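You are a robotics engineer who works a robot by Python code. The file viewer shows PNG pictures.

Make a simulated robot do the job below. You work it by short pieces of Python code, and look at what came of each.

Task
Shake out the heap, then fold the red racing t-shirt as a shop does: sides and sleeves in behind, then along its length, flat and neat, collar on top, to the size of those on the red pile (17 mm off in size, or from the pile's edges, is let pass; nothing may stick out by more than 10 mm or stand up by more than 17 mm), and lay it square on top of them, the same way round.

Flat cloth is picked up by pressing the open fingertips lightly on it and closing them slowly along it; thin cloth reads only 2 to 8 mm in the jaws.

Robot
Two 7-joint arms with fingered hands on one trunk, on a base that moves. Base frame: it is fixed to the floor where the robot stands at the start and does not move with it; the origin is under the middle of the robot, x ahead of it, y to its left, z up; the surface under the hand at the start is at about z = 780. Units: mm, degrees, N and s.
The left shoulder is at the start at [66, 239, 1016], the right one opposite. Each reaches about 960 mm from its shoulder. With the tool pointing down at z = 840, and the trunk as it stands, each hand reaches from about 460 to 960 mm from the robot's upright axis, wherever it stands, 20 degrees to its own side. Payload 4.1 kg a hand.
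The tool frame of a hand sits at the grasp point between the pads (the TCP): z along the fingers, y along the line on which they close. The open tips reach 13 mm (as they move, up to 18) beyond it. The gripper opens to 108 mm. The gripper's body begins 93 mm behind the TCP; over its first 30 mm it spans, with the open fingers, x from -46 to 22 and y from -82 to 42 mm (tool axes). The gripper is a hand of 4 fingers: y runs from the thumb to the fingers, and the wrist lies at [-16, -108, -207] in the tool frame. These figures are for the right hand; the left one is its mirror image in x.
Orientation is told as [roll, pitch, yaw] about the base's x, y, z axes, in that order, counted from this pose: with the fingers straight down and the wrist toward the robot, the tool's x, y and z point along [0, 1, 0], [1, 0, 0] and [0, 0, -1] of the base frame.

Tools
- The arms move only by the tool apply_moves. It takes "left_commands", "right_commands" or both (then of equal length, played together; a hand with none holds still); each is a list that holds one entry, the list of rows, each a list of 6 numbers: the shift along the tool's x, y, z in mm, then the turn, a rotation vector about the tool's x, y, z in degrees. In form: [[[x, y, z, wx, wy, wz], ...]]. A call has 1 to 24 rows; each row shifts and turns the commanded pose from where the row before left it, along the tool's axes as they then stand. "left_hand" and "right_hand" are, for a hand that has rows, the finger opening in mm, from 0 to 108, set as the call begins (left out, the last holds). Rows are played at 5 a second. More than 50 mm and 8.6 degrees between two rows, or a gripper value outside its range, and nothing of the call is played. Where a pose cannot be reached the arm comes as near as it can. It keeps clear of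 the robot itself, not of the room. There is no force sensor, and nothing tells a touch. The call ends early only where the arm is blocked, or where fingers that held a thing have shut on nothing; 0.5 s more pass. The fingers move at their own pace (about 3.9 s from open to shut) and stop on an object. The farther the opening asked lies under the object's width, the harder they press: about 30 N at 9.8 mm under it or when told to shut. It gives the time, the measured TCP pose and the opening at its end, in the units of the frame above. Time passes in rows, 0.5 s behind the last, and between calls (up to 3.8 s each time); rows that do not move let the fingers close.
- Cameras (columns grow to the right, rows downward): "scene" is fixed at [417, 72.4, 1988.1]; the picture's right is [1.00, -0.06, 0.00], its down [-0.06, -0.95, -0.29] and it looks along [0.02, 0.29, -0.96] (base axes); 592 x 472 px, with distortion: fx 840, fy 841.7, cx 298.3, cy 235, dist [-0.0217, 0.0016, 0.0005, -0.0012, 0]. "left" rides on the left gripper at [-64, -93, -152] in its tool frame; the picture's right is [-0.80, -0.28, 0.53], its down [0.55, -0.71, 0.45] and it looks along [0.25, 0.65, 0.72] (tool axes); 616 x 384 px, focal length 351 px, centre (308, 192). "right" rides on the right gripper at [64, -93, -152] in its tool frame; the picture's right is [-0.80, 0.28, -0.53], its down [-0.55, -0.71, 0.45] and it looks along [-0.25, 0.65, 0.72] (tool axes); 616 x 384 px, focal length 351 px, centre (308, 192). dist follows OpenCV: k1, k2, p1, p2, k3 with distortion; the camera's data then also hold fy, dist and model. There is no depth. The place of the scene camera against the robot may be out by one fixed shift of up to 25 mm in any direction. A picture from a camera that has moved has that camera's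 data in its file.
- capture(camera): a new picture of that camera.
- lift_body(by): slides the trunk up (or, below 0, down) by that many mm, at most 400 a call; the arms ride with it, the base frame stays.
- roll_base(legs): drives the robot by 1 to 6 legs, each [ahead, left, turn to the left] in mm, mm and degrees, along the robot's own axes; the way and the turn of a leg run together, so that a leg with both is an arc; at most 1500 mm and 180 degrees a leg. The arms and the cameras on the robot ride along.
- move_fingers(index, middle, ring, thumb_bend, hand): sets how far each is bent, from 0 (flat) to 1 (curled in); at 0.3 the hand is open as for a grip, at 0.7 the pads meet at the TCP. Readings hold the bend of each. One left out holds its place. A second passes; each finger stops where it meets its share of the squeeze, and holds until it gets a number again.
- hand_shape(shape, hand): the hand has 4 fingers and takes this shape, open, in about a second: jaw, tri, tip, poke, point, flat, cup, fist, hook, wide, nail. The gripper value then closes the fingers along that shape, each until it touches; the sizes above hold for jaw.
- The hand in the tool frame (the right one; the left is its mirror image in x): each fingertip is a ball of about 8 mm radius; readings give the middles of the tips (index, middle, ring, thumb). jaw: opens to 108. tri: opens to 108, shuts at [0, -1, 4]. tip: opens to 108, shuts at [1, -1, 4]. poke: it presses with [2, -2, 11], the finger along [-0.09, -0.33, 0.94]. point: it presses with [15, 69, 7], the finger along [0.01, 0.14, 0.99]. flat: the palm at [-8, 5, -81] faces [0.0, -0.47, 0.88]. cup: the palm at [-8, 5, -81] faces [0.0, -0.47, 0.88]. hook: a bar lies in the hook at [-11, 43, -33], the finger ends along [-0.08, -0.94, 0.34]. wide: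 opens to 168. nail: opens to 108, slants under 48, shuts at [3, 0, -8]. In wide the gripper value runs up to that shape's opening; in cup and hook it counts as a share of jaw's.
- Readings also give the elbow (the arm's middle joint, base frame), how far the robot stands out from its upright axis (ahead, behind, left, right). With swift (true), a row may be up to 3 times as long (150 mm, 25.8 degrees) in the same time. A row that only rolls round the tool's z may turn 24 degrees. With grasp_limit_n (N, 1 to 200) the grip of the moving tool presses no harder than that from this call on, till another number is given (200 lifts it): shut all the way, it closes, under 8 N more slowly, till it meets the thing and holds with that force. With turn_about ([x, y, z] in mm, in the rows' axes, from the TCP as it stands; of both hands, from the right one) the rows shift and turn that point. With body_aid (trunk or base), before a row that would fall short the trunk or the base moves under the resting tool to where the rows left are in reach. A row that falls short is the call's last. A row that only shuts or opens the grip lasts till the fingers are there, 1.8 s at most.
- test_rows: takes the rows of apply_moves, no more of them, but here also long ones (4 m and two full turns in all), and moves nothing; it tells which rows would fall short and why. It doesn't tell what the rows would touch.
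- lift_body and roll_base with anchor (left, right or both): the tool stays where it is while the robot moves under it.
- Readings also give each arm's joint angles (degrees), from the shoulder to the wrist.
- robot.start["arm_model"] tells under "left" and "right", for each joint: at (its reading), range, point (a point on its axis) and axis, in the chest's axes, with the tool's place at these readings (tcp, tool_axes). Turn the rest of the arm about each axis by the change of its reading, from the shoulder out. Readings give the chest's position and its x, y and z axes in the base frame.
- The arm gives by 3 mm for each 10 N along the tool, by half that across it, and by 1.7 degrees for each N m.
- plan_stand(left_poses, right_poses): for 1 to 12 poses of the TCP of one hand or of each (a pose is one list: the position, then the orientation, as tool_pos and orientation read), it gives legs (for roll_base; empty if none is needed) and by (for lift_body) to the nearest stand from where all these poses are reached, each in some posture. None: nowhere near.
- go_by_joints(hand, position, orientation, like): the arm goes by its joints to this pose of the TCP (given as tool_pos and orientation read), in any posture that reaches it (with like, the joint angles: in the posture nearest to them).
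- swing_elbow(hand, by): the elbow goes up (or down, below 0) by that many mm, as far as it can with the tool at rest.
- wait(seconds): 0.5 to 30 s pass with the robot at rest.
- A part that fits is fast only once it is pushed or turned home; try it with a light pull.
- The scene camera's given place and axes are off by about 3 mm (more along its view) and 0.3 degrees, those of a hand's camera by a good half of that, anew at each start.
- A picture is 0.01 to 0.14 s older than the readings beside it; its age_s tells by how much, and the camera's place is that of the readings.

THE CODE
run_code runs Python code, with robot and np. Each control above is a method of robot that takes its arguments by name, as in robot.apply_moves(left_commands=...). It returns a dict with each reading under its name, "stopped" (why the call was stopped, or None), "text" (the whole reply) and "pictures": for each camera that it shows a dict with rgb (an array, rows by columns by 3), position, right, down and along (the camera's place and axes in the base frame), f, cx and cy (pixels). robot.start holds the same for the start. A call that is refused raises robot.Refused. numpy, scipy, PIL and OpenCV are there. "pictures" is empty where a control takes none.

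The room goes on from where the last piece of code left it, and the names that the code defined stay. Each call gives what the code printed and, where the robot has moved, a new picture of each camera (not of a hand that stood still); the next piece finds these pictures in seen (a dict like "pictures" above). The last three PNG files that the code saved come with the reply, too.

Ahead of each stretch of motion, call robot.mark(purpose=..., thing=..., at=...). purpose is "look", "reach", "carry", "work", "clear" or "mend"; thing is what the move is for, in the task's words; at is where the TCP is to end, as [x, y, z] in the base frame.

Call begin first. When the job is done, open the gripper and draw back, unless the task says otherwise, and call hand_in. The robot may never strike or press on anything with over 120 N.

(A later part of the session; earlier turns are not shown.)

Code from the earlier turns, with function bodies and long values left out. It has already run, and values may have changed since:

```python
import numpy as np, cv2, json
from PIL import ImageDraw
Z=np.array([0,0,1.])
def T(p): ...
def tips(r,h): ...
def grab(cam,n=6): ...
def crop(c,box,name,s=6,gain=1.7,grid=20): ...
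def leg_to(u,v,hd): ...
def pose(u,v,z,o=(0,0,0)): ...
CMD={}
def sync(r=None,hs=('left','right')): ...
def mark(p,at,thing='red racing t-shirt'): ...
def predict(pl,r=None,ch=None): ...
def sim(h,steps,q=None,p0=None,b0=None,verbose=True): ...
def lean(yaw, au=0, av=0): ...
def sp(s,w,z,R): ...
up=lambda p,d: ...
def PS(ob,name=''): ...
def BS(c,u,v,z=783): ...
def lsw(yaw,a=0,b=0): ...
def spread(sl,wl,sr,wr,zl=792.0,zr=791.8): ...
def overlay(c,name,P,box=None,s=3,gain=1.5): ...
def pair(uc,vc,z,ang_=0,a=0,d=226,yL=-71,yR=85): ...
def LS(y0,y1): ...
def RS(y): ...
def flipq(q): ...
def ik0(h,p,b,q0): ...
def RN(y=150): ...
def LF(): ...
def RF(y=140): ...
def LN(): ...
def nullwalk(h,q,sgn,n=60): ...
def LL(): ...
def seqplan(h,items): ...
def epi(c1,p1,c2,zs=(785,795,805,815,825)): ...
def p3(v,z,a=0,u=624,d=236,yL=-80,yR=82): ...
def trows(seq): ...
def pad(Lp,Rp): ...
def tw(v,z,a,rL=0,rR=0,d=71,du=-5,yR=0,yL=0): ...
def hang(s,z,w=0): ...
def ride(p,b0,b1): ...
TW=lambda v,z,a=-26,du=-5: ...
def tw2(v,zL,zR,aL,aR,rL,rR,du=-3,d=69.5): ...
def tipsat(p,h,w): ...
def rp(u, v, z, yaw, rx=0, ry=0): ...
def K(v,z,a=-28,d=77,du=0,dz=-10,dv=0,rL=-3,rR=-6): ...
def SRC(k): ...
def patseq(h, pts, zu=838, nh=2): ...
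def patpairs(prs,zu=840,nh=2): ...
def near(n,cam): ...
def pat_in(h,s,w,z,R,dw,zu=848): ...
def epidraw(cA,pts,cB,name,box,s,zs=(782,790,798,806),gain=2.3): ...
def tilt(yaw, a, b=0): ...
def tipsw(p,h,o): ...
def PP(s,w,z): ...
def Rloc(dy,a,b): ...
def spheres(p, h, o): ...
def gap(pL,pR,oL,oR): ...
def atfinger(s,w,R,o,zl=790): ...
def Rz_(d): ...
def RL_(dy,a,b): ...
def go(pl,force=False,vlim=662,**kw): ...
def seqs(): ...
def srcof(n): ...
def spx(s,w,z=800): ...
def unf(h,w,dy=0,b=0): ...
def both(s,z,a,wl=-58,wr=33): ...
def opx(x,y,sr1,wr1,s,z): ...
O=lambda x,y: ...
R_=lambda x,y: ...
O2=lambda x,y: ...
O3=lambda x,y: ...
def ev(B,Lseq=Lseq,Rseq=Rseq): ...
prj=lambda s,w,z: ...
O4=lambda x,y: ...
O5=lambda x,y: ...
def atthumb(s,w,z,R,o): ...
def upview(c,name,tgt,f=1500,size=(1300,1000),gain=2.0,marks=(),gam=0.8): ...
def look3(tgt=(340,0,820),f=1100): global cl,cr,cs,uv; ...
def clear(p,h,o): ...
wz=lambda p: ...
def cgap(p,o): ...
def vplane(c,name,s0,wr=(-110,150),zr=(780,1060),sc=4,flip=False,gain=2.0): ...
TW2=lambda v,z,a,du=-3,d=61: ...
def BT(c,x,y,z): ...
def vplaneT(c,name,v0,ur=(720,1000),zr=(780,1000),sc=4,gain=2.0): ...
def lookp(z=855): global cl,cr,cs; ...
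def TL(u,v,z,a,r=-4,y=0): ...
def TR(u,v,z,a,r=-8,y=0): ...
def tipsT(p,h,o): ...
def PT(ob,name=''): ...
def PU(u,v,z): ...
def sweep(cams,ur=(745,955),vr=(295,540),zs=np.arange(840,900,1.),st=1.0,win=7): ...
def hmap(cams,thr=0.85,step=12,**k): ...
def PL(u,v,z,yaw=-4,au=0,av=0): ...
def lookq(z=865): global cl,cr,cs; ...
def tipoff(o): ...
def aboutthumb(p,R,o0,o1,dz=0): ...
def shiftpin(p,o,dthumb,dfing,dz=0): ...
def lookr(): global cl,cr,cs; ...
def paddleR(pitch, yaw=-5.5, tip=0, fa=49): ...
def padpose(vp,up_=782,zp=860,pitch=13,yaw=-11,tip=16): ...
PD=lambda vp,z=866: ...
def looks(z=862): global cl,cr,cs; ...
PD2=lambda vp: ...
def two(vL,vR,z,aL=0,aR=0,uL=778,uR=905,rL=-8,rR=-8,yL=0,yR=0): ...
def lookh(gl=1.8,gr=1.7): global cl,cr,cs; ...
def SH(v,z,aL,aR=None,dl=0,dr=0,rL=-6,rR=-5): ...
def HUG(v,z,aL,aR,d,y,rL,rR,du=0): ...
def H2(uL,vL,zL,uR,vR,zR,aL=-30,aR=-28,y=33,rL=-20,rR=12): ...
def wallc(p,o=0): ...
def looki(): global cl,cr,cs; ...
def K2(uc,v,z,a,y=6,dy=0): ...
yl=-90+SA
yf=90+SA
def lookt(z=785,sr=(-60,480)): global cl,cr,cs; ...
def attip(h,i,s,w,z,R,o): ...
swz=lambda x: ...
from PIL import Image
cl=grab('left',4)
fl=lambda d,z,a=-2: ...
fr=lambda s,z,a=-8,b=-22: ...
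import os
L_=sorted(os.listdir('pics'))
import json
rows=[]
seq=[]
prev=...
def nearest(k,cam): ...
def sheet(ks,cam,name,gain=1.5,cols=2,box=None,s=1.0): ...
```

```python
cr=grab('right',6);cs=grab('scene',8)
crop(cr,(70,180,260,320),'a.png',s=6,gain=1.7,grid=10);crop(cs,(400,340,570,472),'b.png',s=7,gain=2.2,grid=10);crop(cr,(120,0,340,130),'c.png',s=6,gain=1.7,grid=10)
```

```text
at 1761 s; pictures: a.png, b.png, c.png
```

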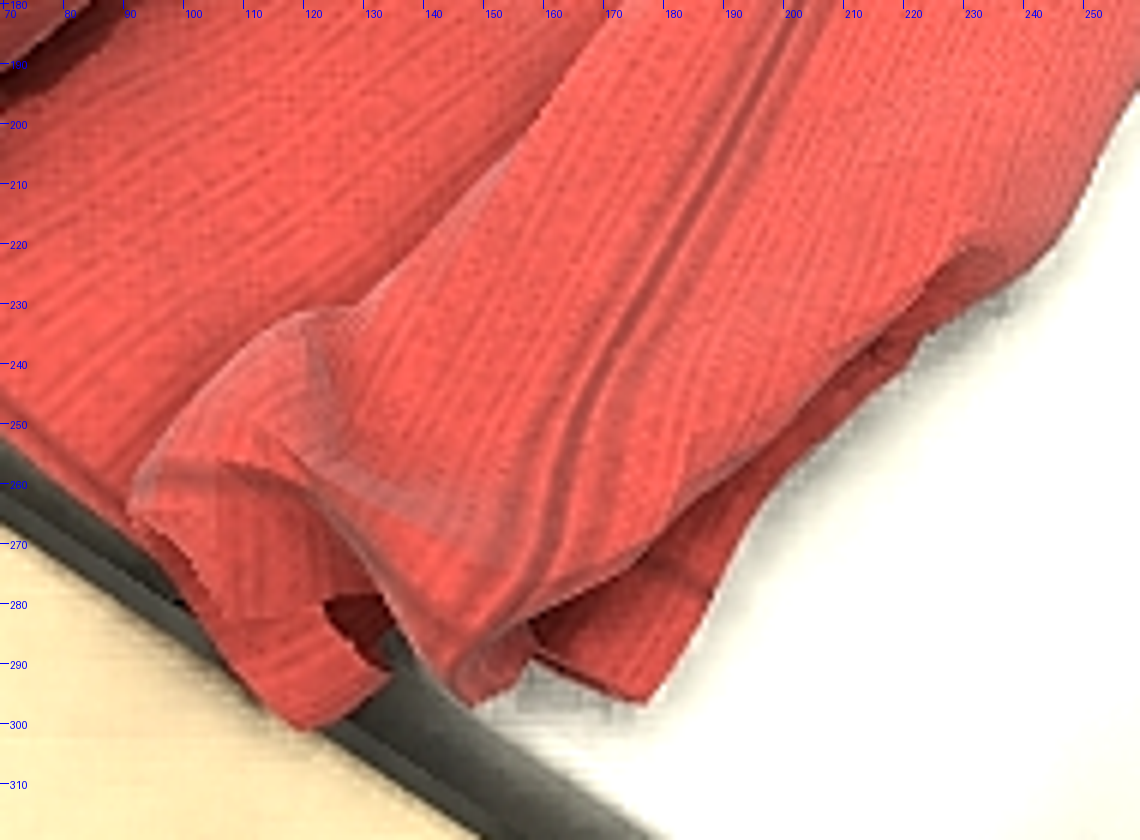

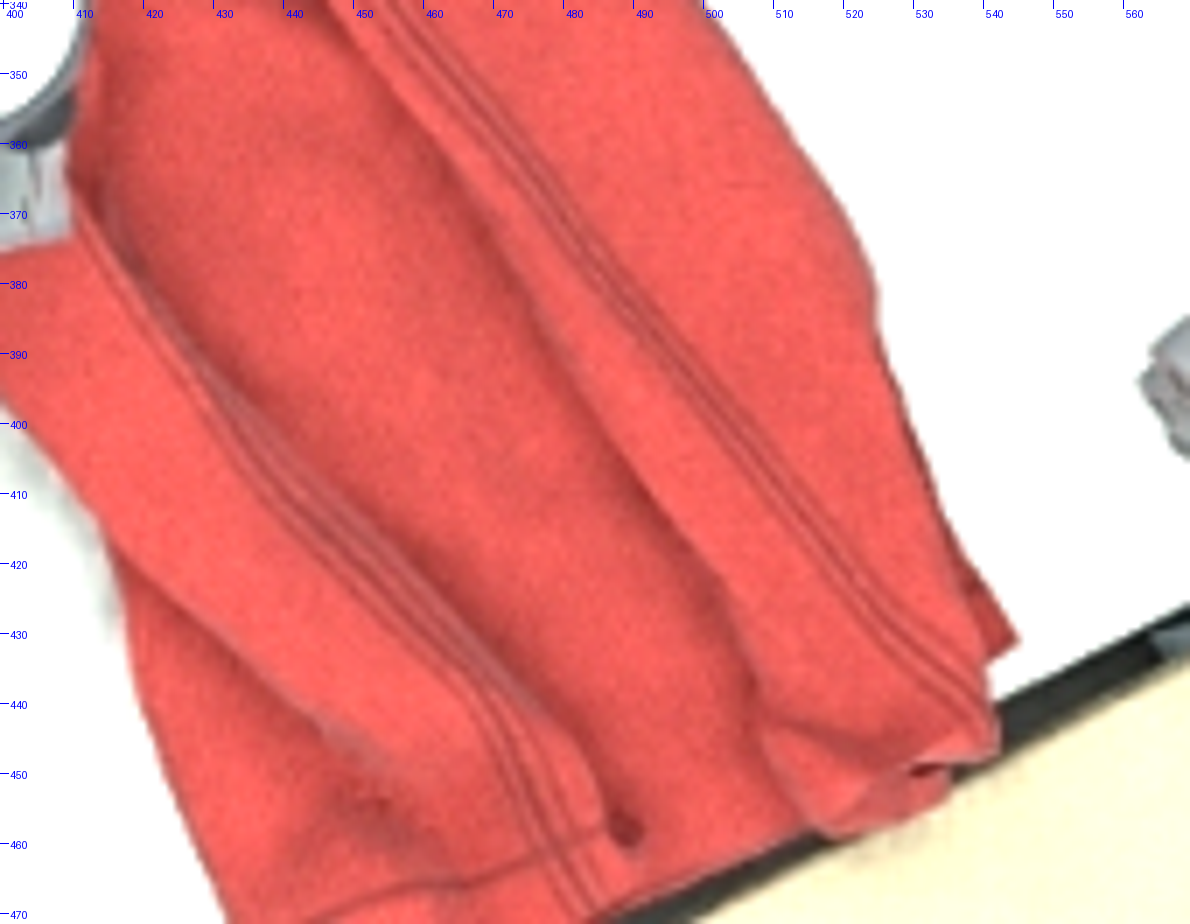

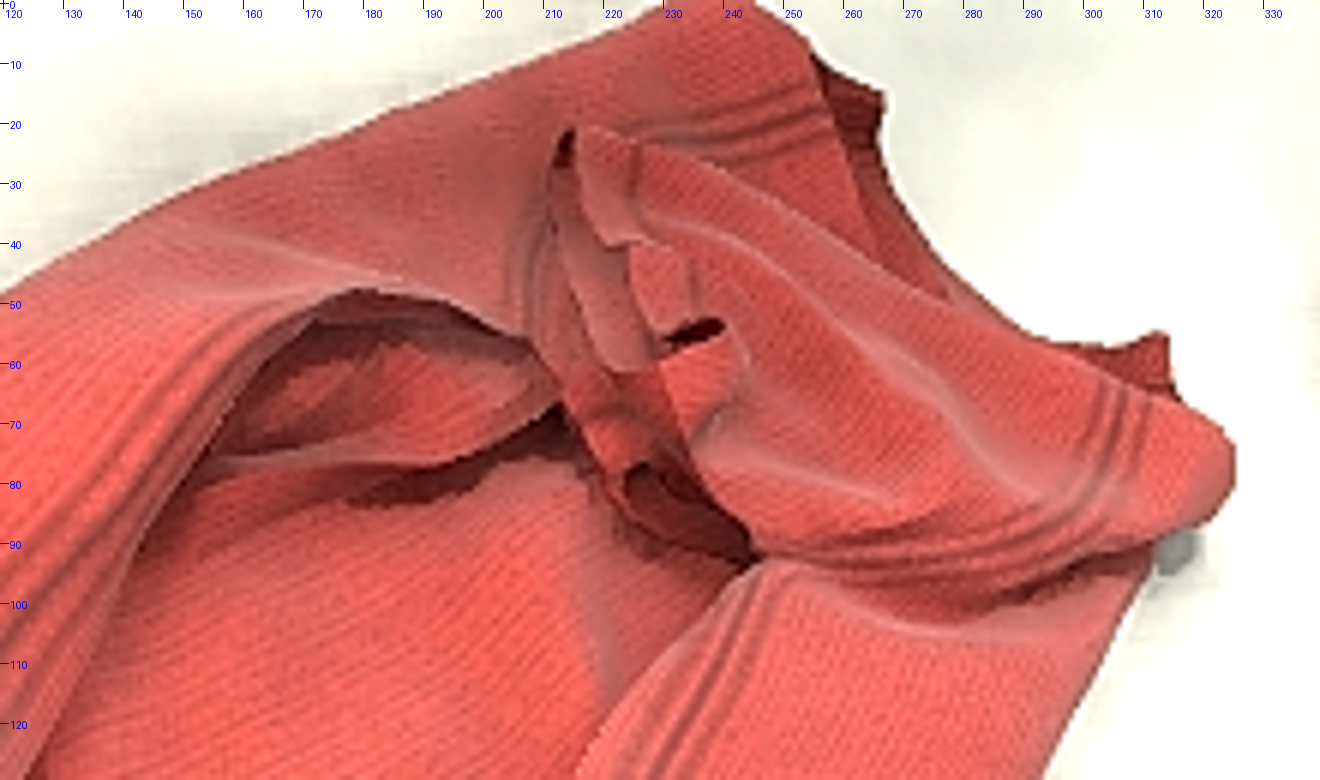

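```python
PS([(cr,177,297),(cs,545,431)],'far crease corner')
PS([(cr,147,296),(cs,542,446)],'seam corner')
PS([(cr,120,301),(cs,535,453)],'back hem jut')
PS([(cr,91,264),(cs,517,458)],'ridge end')
PS([(cr,120,232),(cs,508,443)],'ridge hump')
PS([(cr,58,186),(cs,487,457)],'near hem ridge')
PS([(cr,245,93),(cs,431,310)],'far armpit')
PS([(cr,324,75),(cs,421,202)],'far shoulder')
def ray_at_w(c,px,py,w):
    a=BS(c,px,py,780);b=BS(c,px,py,830);f=(w-a[1])/(b[1]-a[1]);return round(a[0]+f*(b[0]-a[0])),w,round(780+50*f,1)
for p in [(180,48),(160,60),(145,90),(130,120),(110,140),(90,162),(205,56)]: print(p,ray_at_w(cr,*p,-50),ray_at_w(cr,*p,-40))
for p,w in [((200,182),35),((165,240),45),((220,140),26),((240,100),18),((290,85),56),((305,68),48)]: print(p,ray_at_w(cr,*p,w))
```

```text
far crease corner [-44.2  72.4] [ 748.9 -173.7  783.1] [[-1.1, -0.2], [0.4, -0.4]]
seam corner [-58.7  54.8] [ 731.9 -188.8  793.5] [[-1.3, -0.1], [0.4, -0.5]]
back hem jut [-63.8  44.4] [ 721.6 -194.2  778.4] [[-0.1, -0.0], [0.0, -0.0]]
ridge end [-57.2  16.4] [ 693.4 -188.6  786.5] [[-0.1, -0.0], [0.0, -0.1]]
ridge hump [-33.   15.4] [ 691.6 -164.4  792.7] [[-2.1, -0.1], [0.5, -0.8]]
near hem ridge [-36.1 -25.4] [ 650.8 -169.   807. ] [[2.7, -0.0], [-0.3, 0.9]]
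far armpit [178.3  11.4] [680.2  46.6 797.2] [[0.4, 0.1], [-0.2, 0.2]]
far shoulder [325.6  74.7] [738.3 196.  807.5] [[2.1, 0.9], [-1.8, 1.3]]
(180, 48) (120, -50, np.float64(830.0)) (90, -40, np.float64(851.7))
(160, 60) (89, -50, np.float64(830.0)) (62, -40, np.float64(851.7))
(145, 90) (87, -50, np.float64(795.0)) (61, -40, np.float64(820.0))
(130, 120) (82, -50, np.float64(756.5)) (57, -40, np.float64(785.9))
(110, 140) (58, -50, np.float64(745.6)) (35, -40, np.float64(776.9))
(90, 162) (38, -50, np.float64(733.1)) (17, -40, np.float64(764.4))
(205, 56) (204, -50, np.float64(782.8)) (163, -40, np.float64(810.6))
(200, 182) (54, 35, np.float64(780.0))
(165, 240) (47, 45, np.float64(680.0))
(220, 140) (72, 26, np.float64(817.5))
(240, 100) (107, 18, np.float64(837.1))
code650:10: RuntimeWarning: divide by zero encountered in scalar divide
  a=BS(c,px,py,780);b=BS(c,px,py,830);f=(w-a[1])/(b[1]-a[1]);return round(a[0]+f*(b[0]-a[0])),w,round(780+50*f,1)
Traceback (most recent call last):
  File "code650", line 12, in <module>
    for p,w in [((200,182),35),((165,240),45),((220,140),26),((240,100),18),((290,85),56),((305,68),48)]: print(p,ray_at_w(cr,*p,w))
                                                                                                                  ~~~~~~~~^^^^^^^^^
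  File "code650", line 10, in ray_at_w
    a=BS(c,px,py,780);b=BS(c,px,py,830);f=(w-a[1])/(b[1]-a[1]);return round(a[0]+f*(b[0]-a[0])),w,round(780+50*f,1)
                                                                      ~~~~~^^^^^^^^^^^^^^^^^^^^
OverflowError: cannot convert float infinity to integer
at 1761 s; pictures: none, as the robot has not moved
```

```python
PIN=sp(256,36,803,lsw(yl,0,-1))
Rs=lsw(yf,-10,-2)
S0=sp(140,-58,842,Rs);S1=sp(125,-54,812,Rs);S2=sp(95,-52,804,Rs);S3=sp(0,-50,803,Rs);S4=sp(-44,-50,803,Rs);S5=sp(-58,-50,812,Rs)
Lp=seqplan('left',[(sp(240,10,875,lsw(yl-6,-1,-2)),26),(up(PIN,34),20),(up(PIN,12),11),(PIN,5)])
Rp=seqplan('right',[(sp(90,-30,872,Rs),26),(S0,18)])
pl=pad(Lp,Rp);predict(pl);print(min(gap(a,b,80,8)[0] for a,b in zip(pl['left'],pl['right'])),gap(PIN,S1,80,8))
mark('work',S4,thing='near flap of the red racing t-shirt')
r=go(pl,lw=80,rw=8,vlim=645,quiet=True)
r=go({'right':seqplan('right',[(S1,11),(S2,11),(S3,14),(S4,11),(S5,10),(sp(-52,-20,850,lsw(yf,-8,-2)),16),(sp(-42,60,872,lsw(yf+2,-6,-2)),24)])})
lookt()
crop(cl,(250,0,616,384),'a.png',s=2.8,gain=2);crop(cr,(0,0,400,384),'b.png',s=2.8,gain=1.6)
```

```text
left q [  79.   37. -101.   73.  -41.   39.  103.] elbow [ 488.  445. 1142.] vmax 450.0 zmin 1142.0 err 0.0
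right q [  72.   65. -100.  109.  -51.   18.  116.] elbow [ 541. -425. 1171.] vmax -425.0 zmin 1171.0 err 0.0
45 (46, 3, 17)
t=1772.1 stopped=None
 left: uvz=[703.  124.7 800.9] rpy_t=[  0.8   0.1 -87.9] w=78.1 q=[79.2, 36.6, -101.7, 73.1, -41.6, 39.2, 103.4] el=[ 486.  447. 1143.]
 right: uvz=[ 736.9 -173.2  871.4] rpy_t=[-2.  -6.  93.9] w=9.4 q=[60.8, 75.1, -82.3, 85.0, -38.3, 50.9, 89.7] el=[ 484. -480. 1167.]
 base uv=[96. 27.] hd=9.8 chest z=1169.1
 err {'right': [0.4, -1.4, -0.6]}
{10: (-83, 125), 40: (-92, 119), 70: (-103, 108), 100: (-114, 98), 130: (-124, 89), 160: (-133, 77), 190: (-133, 51), 220: (-97, 30), 250: (-60, 39), 280: (-3, 20)}
at 1772 s; pictures: scene, right, left, o.png, a.png, b.png
```

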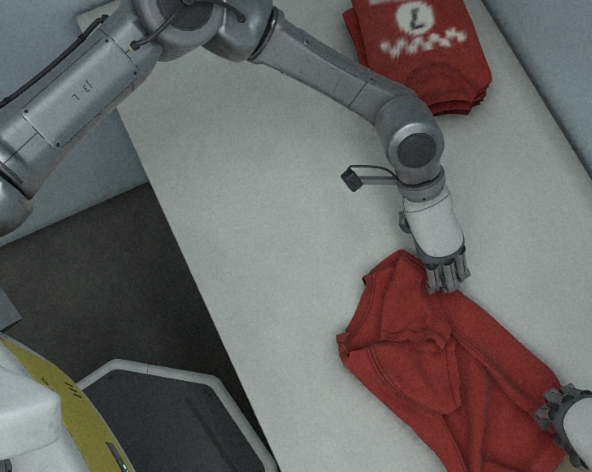

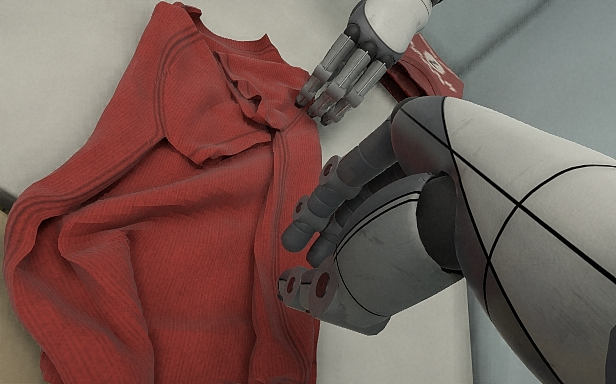

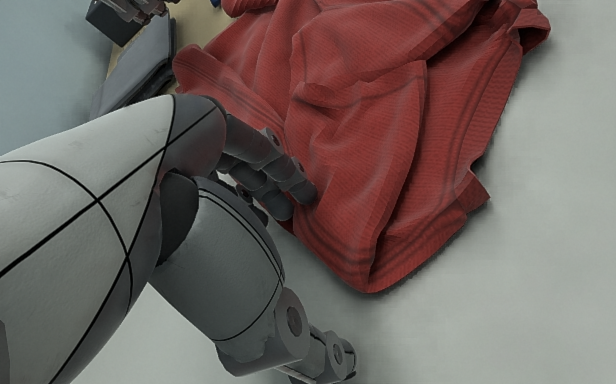

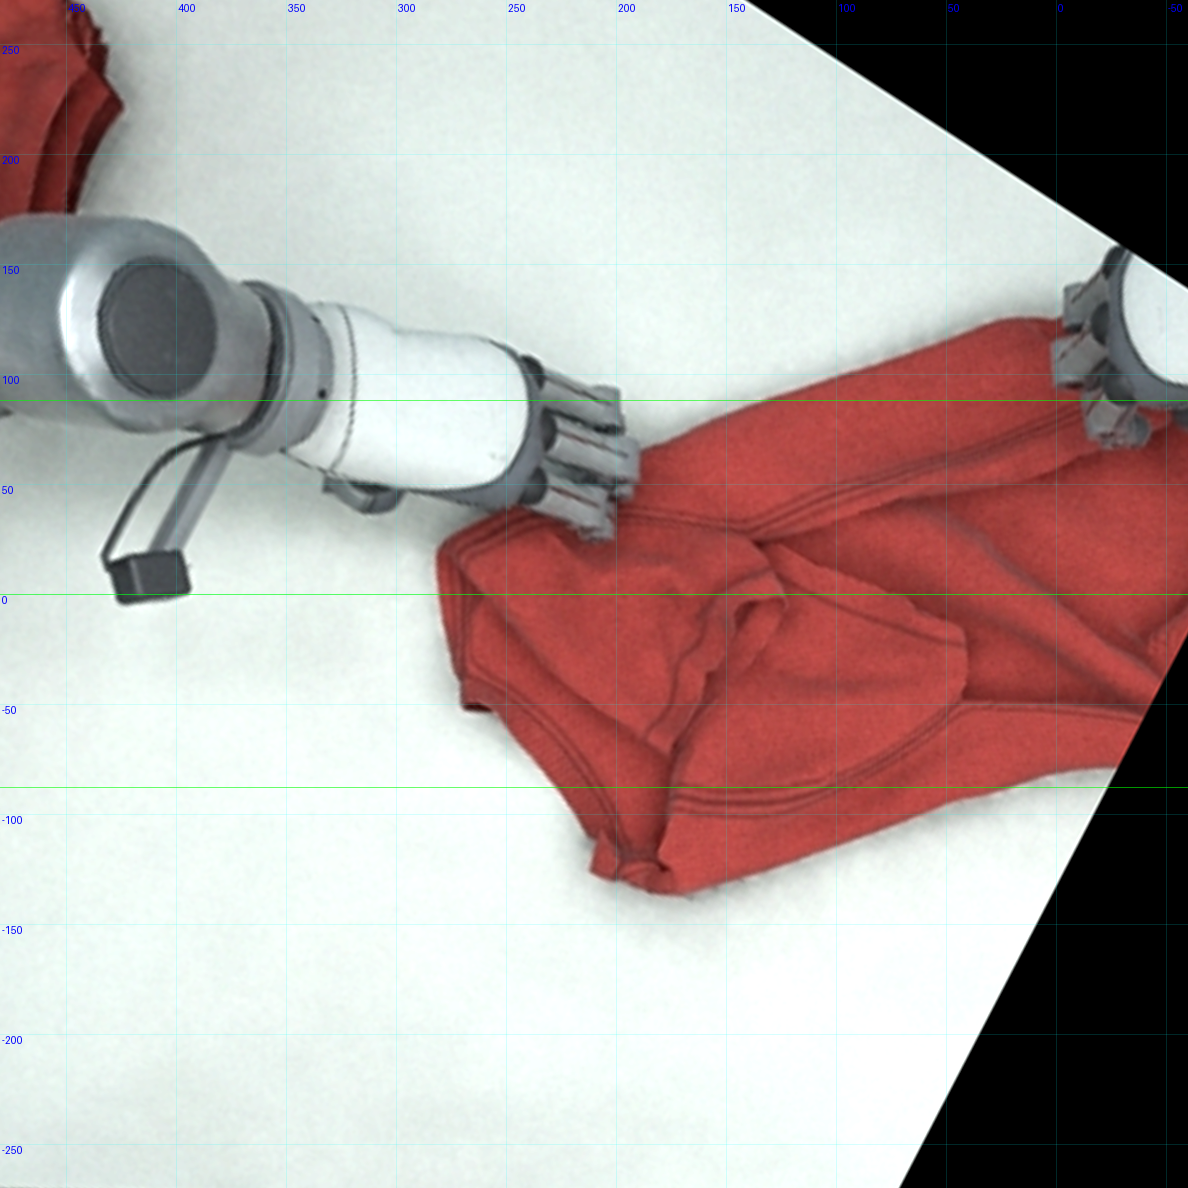

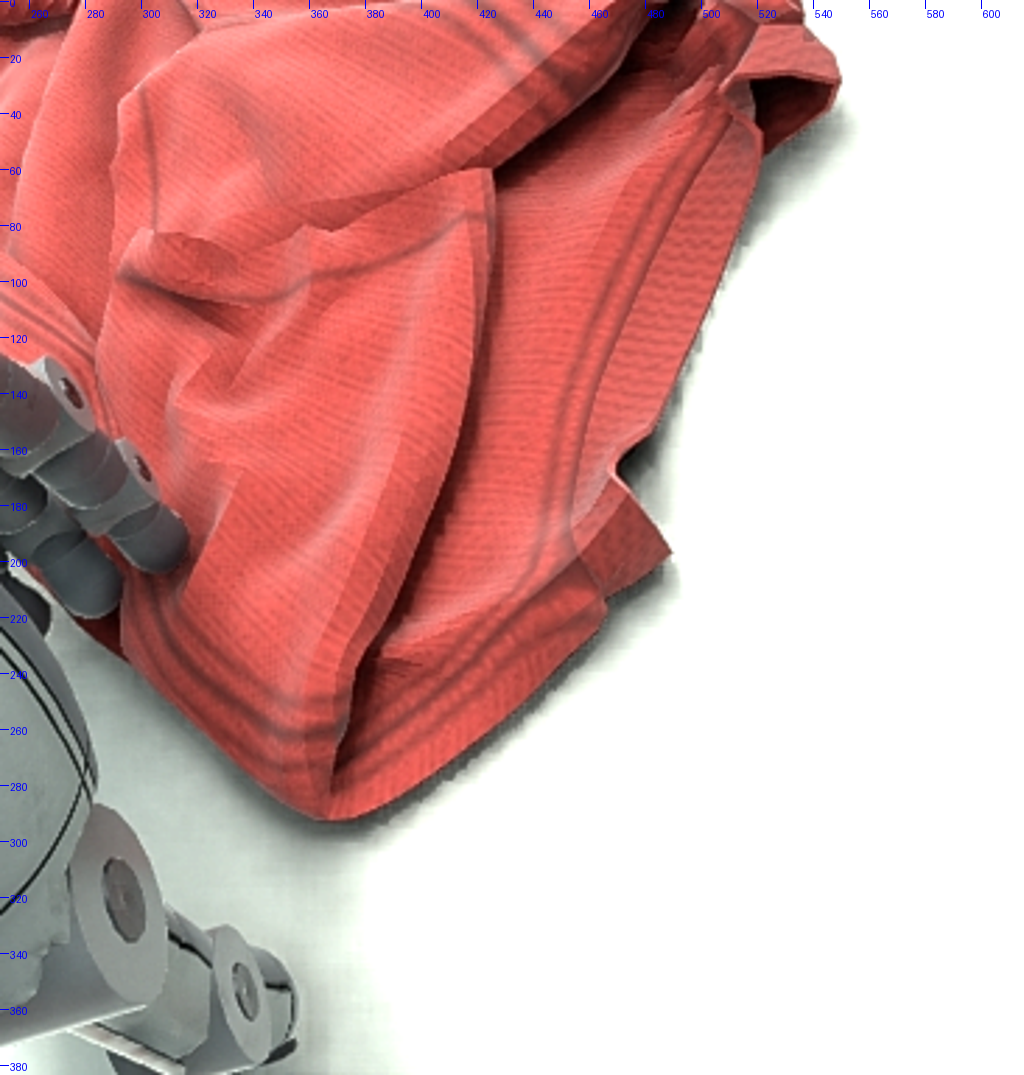

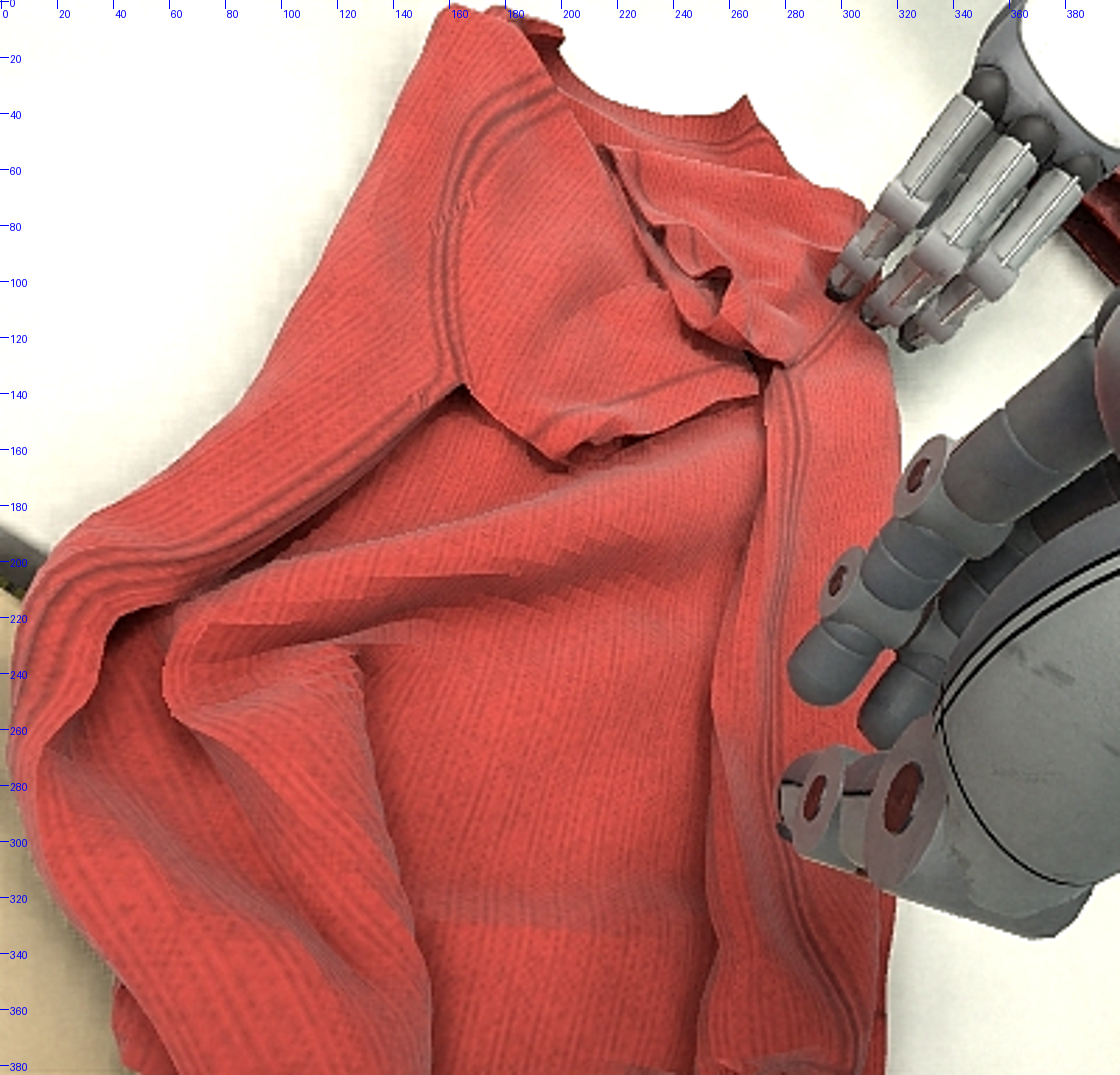

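```python
cl=grab('left',4);cr=grab('right',4)
Image.fromarray(np.clip(cr['rgb']*1.4,0,255).astype(np.uint8)).resize((1232,768),Image.LANCZOS).save('r.png')
Image.fromarray(np.clip(cl['rgb']*1.6,0,255).astype(np.uint8)).resize((1232,768),Image.LANCZOS).save('l.png')
crop(cs,(320,230,500,420),'a.png',s=6,gain=2.1,grid=10)
PS([(cl,488,197),(cs,362,281),(cr,265,34)],'far tip')
PS([(cl,368,292),(cs,402,250)],'far corner')
PS([(cl,549,28),(cs,337,338)],'near tip')
```

```text
far tip [267.7 -52.9] [612.8 133.7 798.4] [[-1.3, -10.0], [0.3, -4.4], [-2.8, 2.0]]
far corner [278.   20.6] [685.9 146.6 788.4] [[-0.8, 0.4], [-0.2, 0.2]]
near tip [ 205.9 -127.5] [540.4  69.3 792.2] [[0.2, -0.0], [0.1, -0.0]]
at 1772 s; pictures: r.png, l.png, a.png
```

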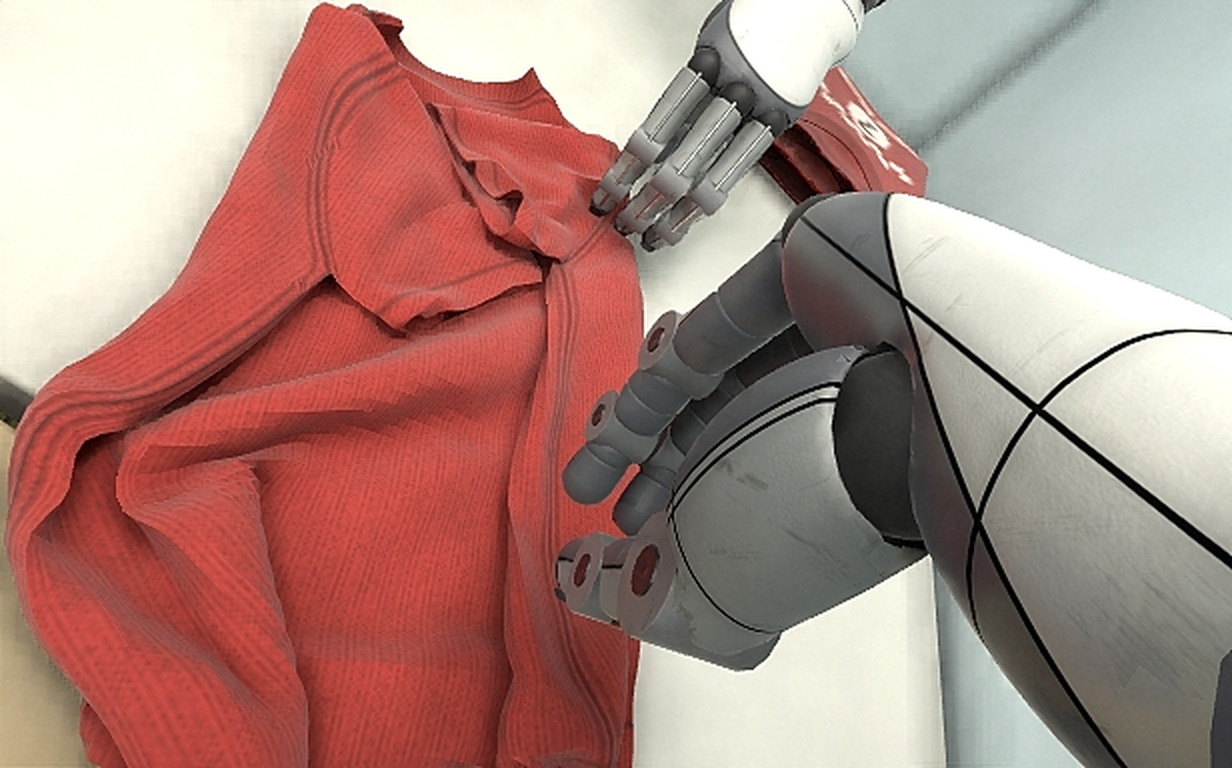

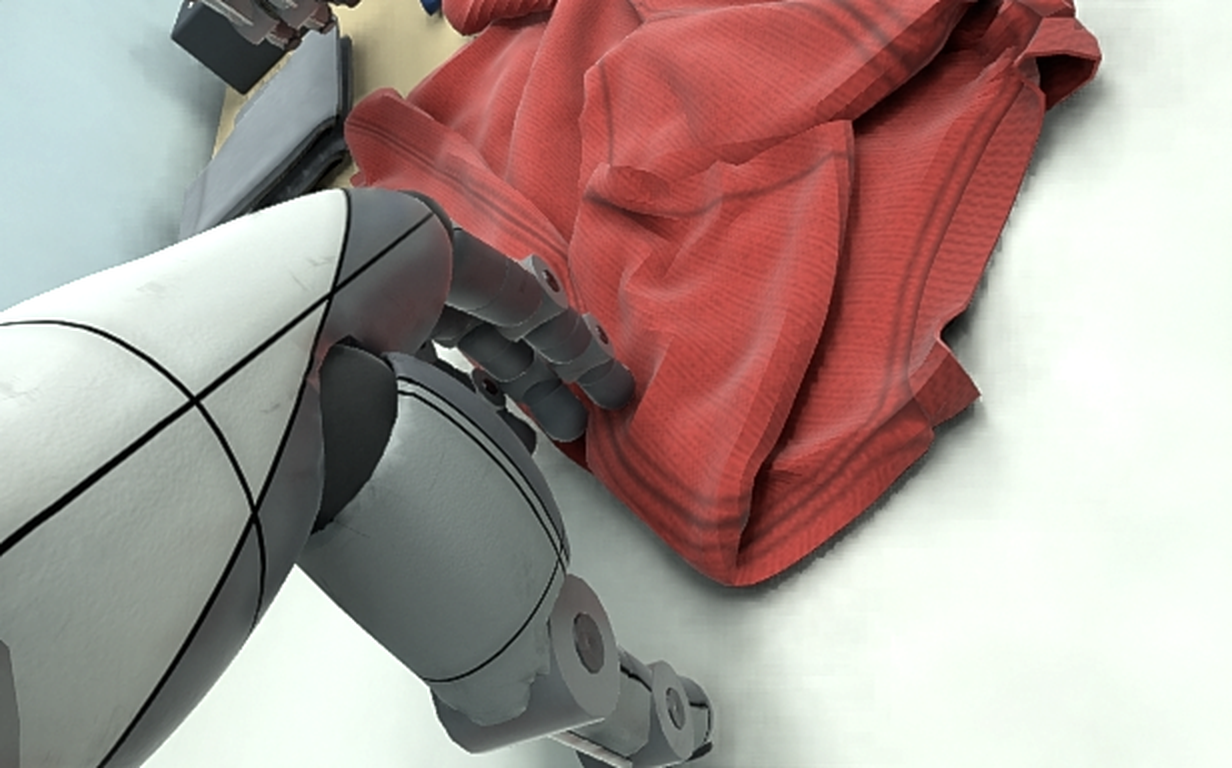

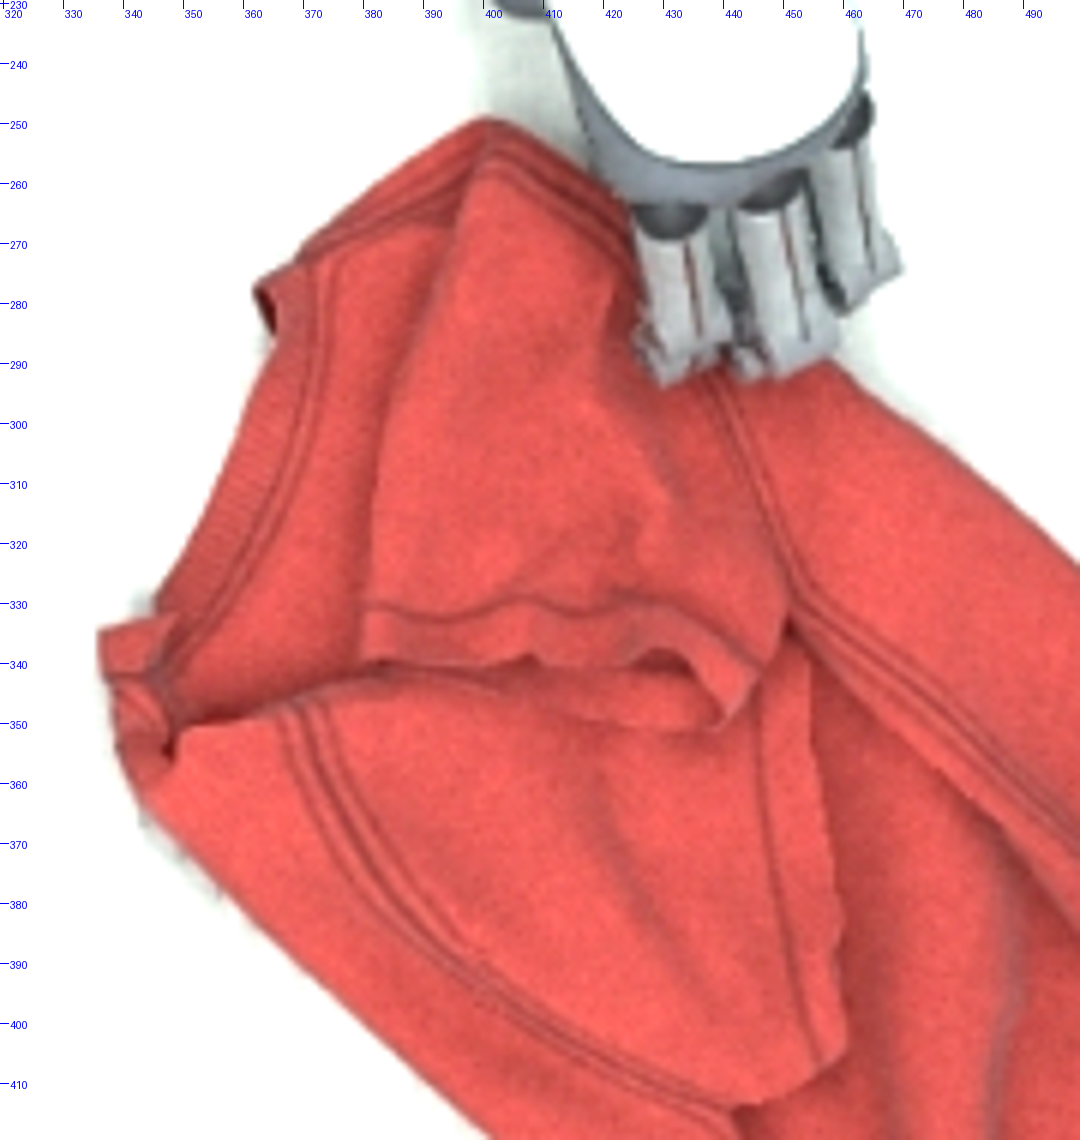

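```python
GLc=sp(203,-121,792.4,lsw(yl+32,2,-3));GRc=sp(264,-45,792.2,lsw(yf+24,-4,1))
print(tipsw(GLc,'left',30),tipsw(GRc,'right',30),gap(GLc,GRc,30,30))
Lp=seqplan('left',[(up(CMD['left'],20),10),(sp(262,10,868,lsw(yl+4,0,-3)),22),(sp(225,-100,872,lsw(yl+26,2,-5)),26),(up(GLc,40),20)])
Rp=seqplan('right',[(sp(40,60,880,lsw(yf+8,-6,0)),22),(sp(150,40,880,lsw(yf+16,-6,1)),28),(sp(245,-20,868,lsw(yf+23,-4,2)),26),(up(GRc,40),20)])
pl=pad(Lp,Rp);predict(pl);print([gap(a,b,40,30)[0] for a,b in zip(pl['left'],pl['right'])])
EL=sp(402,-132,798,lsw(yl,2,-3));ER=sp(402,-30,798,lsw(yf,-4,2));print(gap(EL,ER,0,0))
sim('left',[(GLc,None),(EL,None)]);sim('right',[(GRc,None),(ER,None)])
```

```text
[[179.0, -116.0, 789.5], [189.0, -100.0, 790.0], [198.0, -85.0, 794.4], [223.0, -132.0, 788.4]] [[281.0, -63.0, 789.7], [289.0, -45.0, 790.0], [296.0, -29.0, 794.2], [243.0, -34.0, 787.8]] (21, 28, 27)
left q [ 111.   28. -143.  120.  -32.  -29.  146.] elbow [ 506.  342. 1321.] vmax 479.0 zmin 1149.0 err 0.0
right q [ 75.  41. -93.  87. -52.  42. 109.] elbow [ 604. -281. 1131.] vmax -281.0 zmin 1131.0 err 0.0
[172, 150, 129, 109, 82, 53, 28, 18, 22, 32, 35, 35, 41, 35, 27, 21]
(36, 28, 27)
  l [547.  67. 792.] q [ 103.   28. -140.  116.  -27.  -30.  136.] el [ 512.  364. 1267.] vmax 459 marg 7 err 0.0
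  l [529. 265. 798.] q [  75.   66. -110.  107.  -44.   25.   93.] el [ 355.  596. 1186.] vmax 596 marg 9 err 0.0
  r [621. 130. 792.] q [ 71.  39. -93.  83. -52.  41. 104.] el [ 591. -272. 1103.] vmax -272 marg 54 err 0.0
  r [631. 269. 798.] q [  82.   23. -103.   73.  -53.   23.  137.] el [ 604. -151. 1134.] vmax -151 marg 35 err 0.0
at 1772 s; pictures: none, as the robot has not moved
```

```python
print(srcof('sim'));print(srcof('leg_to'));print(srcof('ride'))
def Lp_(u,v,z,a=0,r=-3,y=0): return pose(u,v,z,lean(-90+y,r,a))
def Rp_(u,v,z,a=0,r=2,y=0): return pose(u,v,z,lean(90+y,r,a))
GLc=sp(203,-121,792.4,lsw(yl+24,2,-3))
Ls=[up(GLc,60),GLc,Lp_(548,265,798,2),Lp_(535,100,880,0),Lp_(530,-110,792,1),Lp_(530,60,915,6),Lp_(530,235,820,25),Lp_(528,225,800,14),Lp_(528,225,800,28),Lp_(528,180,900,15),Lp_(528,130,1000,0)]
Rs_=[up(GRc,60),GRc,Rp_(648,265,798,-4),Rp_(650,100,880,0),Rp_(655,-110,792,-9),Rp_(655,60,915,6),Rp_(655,235,820,25),Rp_(660,225,800,12),Rp_(660,225,800,26),Rp_(660,180,900,15),Rp_(660,130,1000,0)]
for B in [(96,27,10,1169),(50,27,10,1169),(30,0,10,1169),(40,-20,20,1169),(40,20,20,1200),(0,20,10,1200),(20,-40,15,1200),(60,-40,25,1235),(20,40,15,1235)]:
    o=[]
    for h,S_ in (('left',Ls),('right',Rs_)):
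        q,res=sim(h,[(None,B)]+[(p,None) for p in S_],verbose=False);res=np.array(res)
        o.append((h[0],res[:,0].max().round(1),res[:,1].max().round(0),res[:,2].round(0).astype(int).tolist()))
    print(B,*o,sep='\n    ')
```

```text
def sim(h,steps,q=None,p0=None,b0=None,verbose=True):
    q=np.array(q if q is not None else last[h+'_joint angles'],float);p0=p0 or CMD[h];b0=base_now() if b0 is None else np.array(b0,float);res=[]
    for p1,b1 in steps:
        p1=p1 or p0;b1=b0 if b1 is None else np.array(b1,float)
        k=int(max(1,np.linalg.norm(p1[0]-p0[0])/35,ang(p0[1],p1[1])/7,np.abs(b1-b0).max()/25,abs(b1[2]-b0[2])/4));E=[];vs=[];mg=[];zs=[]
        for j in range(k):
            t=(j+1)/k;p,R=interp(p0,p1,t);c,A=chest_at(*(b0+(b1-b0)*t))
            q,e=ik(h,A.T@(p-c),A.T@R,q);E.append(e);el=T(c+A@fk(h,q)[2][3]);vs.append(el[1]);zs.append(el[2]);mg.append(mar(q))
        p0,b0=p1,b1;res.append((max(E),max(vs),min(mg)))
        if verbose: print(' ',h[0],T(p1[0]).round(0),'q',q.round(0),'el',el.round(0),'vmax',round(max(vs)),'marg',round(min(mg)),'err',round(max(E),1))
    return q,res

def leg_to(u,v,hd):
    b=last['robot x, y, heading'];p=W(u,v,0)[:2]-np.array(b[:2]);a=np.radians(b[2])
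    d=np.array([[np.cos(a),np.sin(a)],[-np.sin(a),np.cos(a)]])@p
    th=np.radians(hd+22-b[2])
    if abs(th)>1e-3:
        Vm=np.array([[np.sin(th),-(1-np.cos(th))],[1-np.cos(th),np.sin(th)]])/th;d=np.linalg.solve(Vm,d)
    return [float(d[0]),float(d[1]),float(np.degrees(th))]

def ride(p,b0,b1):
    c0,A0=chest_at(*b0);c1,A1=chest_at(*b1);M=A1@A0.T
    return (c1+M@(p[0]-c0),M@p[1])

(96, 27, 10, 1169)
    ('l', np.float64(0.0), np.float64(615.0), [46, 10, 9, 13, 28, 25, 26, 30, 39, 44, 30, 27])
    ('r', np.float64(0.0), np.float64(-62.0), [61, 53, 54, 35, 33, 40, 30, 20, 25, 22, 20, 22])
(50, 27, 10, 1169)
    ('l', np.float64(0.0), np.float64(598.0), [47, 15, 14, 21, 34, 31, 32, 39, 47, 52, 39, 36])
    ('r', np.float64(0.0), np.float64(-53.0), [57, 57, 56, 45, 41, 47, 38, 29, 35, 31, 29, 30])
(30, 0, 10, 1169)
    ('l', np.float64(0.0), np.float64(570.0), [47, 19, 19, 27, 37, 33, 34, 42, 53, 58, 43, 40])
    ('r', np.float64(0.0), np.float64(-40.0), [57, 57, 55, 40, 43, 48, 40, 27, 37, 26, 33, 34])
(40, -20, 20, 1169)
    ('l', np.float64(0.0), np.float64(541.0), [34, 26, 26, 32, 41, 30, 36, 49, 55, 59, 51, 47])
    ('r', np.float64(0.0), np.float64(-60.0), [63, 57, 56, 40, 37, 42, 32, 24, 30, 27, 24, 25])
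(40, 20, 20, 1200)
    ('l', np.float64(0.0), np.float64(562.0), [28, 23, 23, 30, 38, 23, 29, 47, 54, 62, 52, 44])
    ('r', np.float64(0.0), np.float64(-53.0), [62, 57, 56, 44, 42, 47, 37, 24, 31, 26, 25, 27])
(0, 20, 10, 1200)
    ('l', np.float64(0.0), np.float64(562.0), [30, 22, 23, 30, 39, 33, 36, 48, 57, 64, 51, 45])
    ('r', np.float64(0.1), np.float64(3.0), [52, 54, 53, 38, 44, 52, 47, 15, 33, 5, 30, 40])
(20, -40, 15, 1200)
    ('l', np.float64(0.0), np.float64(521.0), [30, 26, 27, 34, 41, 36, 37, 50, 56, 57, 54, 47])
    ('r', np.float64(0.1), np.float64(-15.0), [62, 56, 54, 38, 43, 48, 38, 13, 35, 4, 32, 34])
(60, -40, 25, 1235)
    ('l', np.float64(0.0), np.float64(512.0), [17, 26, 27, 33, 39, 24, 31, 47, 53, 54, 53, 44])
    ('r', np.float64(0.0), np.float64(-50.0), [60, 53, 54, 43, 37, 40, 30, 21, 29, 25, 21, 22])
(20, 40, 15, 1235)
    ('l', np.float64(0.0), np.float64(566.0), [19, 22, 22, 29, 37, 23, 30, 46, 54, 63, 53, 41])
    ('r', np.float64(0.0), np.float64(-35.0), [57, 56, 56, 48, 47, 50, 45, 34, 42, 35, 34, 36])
at 1772 s; pictures: none, as the robot has not moved
```

```python
mark('mend',up(GLc,40),thing='collar of the red racing t-shirt')
r=go({'left':seqplan('left',[(up(CMD['left'],20),10),(sp(240,10,872,lsw(yl+2,0,-3)),22)])},lw=40,quiet=True)
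r=robot.roll_base(legs=[leg_to(35,25,16)]);last=r;sync()
Lp=seqplan('left',[(sp(235,-110,872,lsw(yl+20,2,-4)),24),(up(GLc,40),20)])
Rp=seqplan('right',[(sp(150,30,880,lsw(yf+16,-6,1)),28),(sp(245,-20,868,lsw(yf+23,-4,2)),26),(up(GRc,40),20)])
pl=pad(Lp,Rp);predict(pl);g=[gap(a,b,40,30)[0] for a,b in zip(pl['left'],pl['right'])];print(g);assert min(g)>12
r=go(pl,lw=30,rw=30,vlim=645)
cl=grab('left',4);cr=grab('right',4)
overlay(cl,'a.png',tips(last,'left')-Z*40,box=(200,130,490,384),s=3.6,gain=2)
overlay(cr,'b.png',tips(last,'right')-Z*40,box=(110,130,420,384),s=3.6,gain=1.8)
```

```text
left q [ 102.   29. -126.   99.  -46.   -2.  146.] elbow [ 417.  401. 1266.] vmax 491.0 zmin 1214.0 err 0.0
right q [ 72.  47. -90.  80. -48.  46. 102.] elbow [ 564. -268. 1128.] vmax -268.0 zmin 1128.0 err 0.0
[133, 101, 75, 63, 60, 55, 52, 45, 41, 40, 33, 27, 21]
t=1778.7 stopped=None
 left: uvz=[546.8  67.4 832.5] rpy_t=[  2.   -2.9 -64.1] w=30.2 q=[102.8, 28.1, -126.3, 99.5, -47.8, -2.1, 148.2] el=[ 413.  398. 1272.]
 right: uvz=[619.8 130.9 832.8] rpy_t=[ -0.7  -4.1 115.7] w=29.5 q=[71.8, 47.5, -89.4, 81.3, -48.8, 45.8, 103.0] el=[ 559. -270. 1130.]
 base uv=[34. 21.] hd=16.0 chest z=1169.1
 err {'left': [-0.1, 0.7, 0.1], 'right': [-1.1, 0.6, 0.6]}
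at 1779 s; pictures: scene, right, left, a.png, b.png
```

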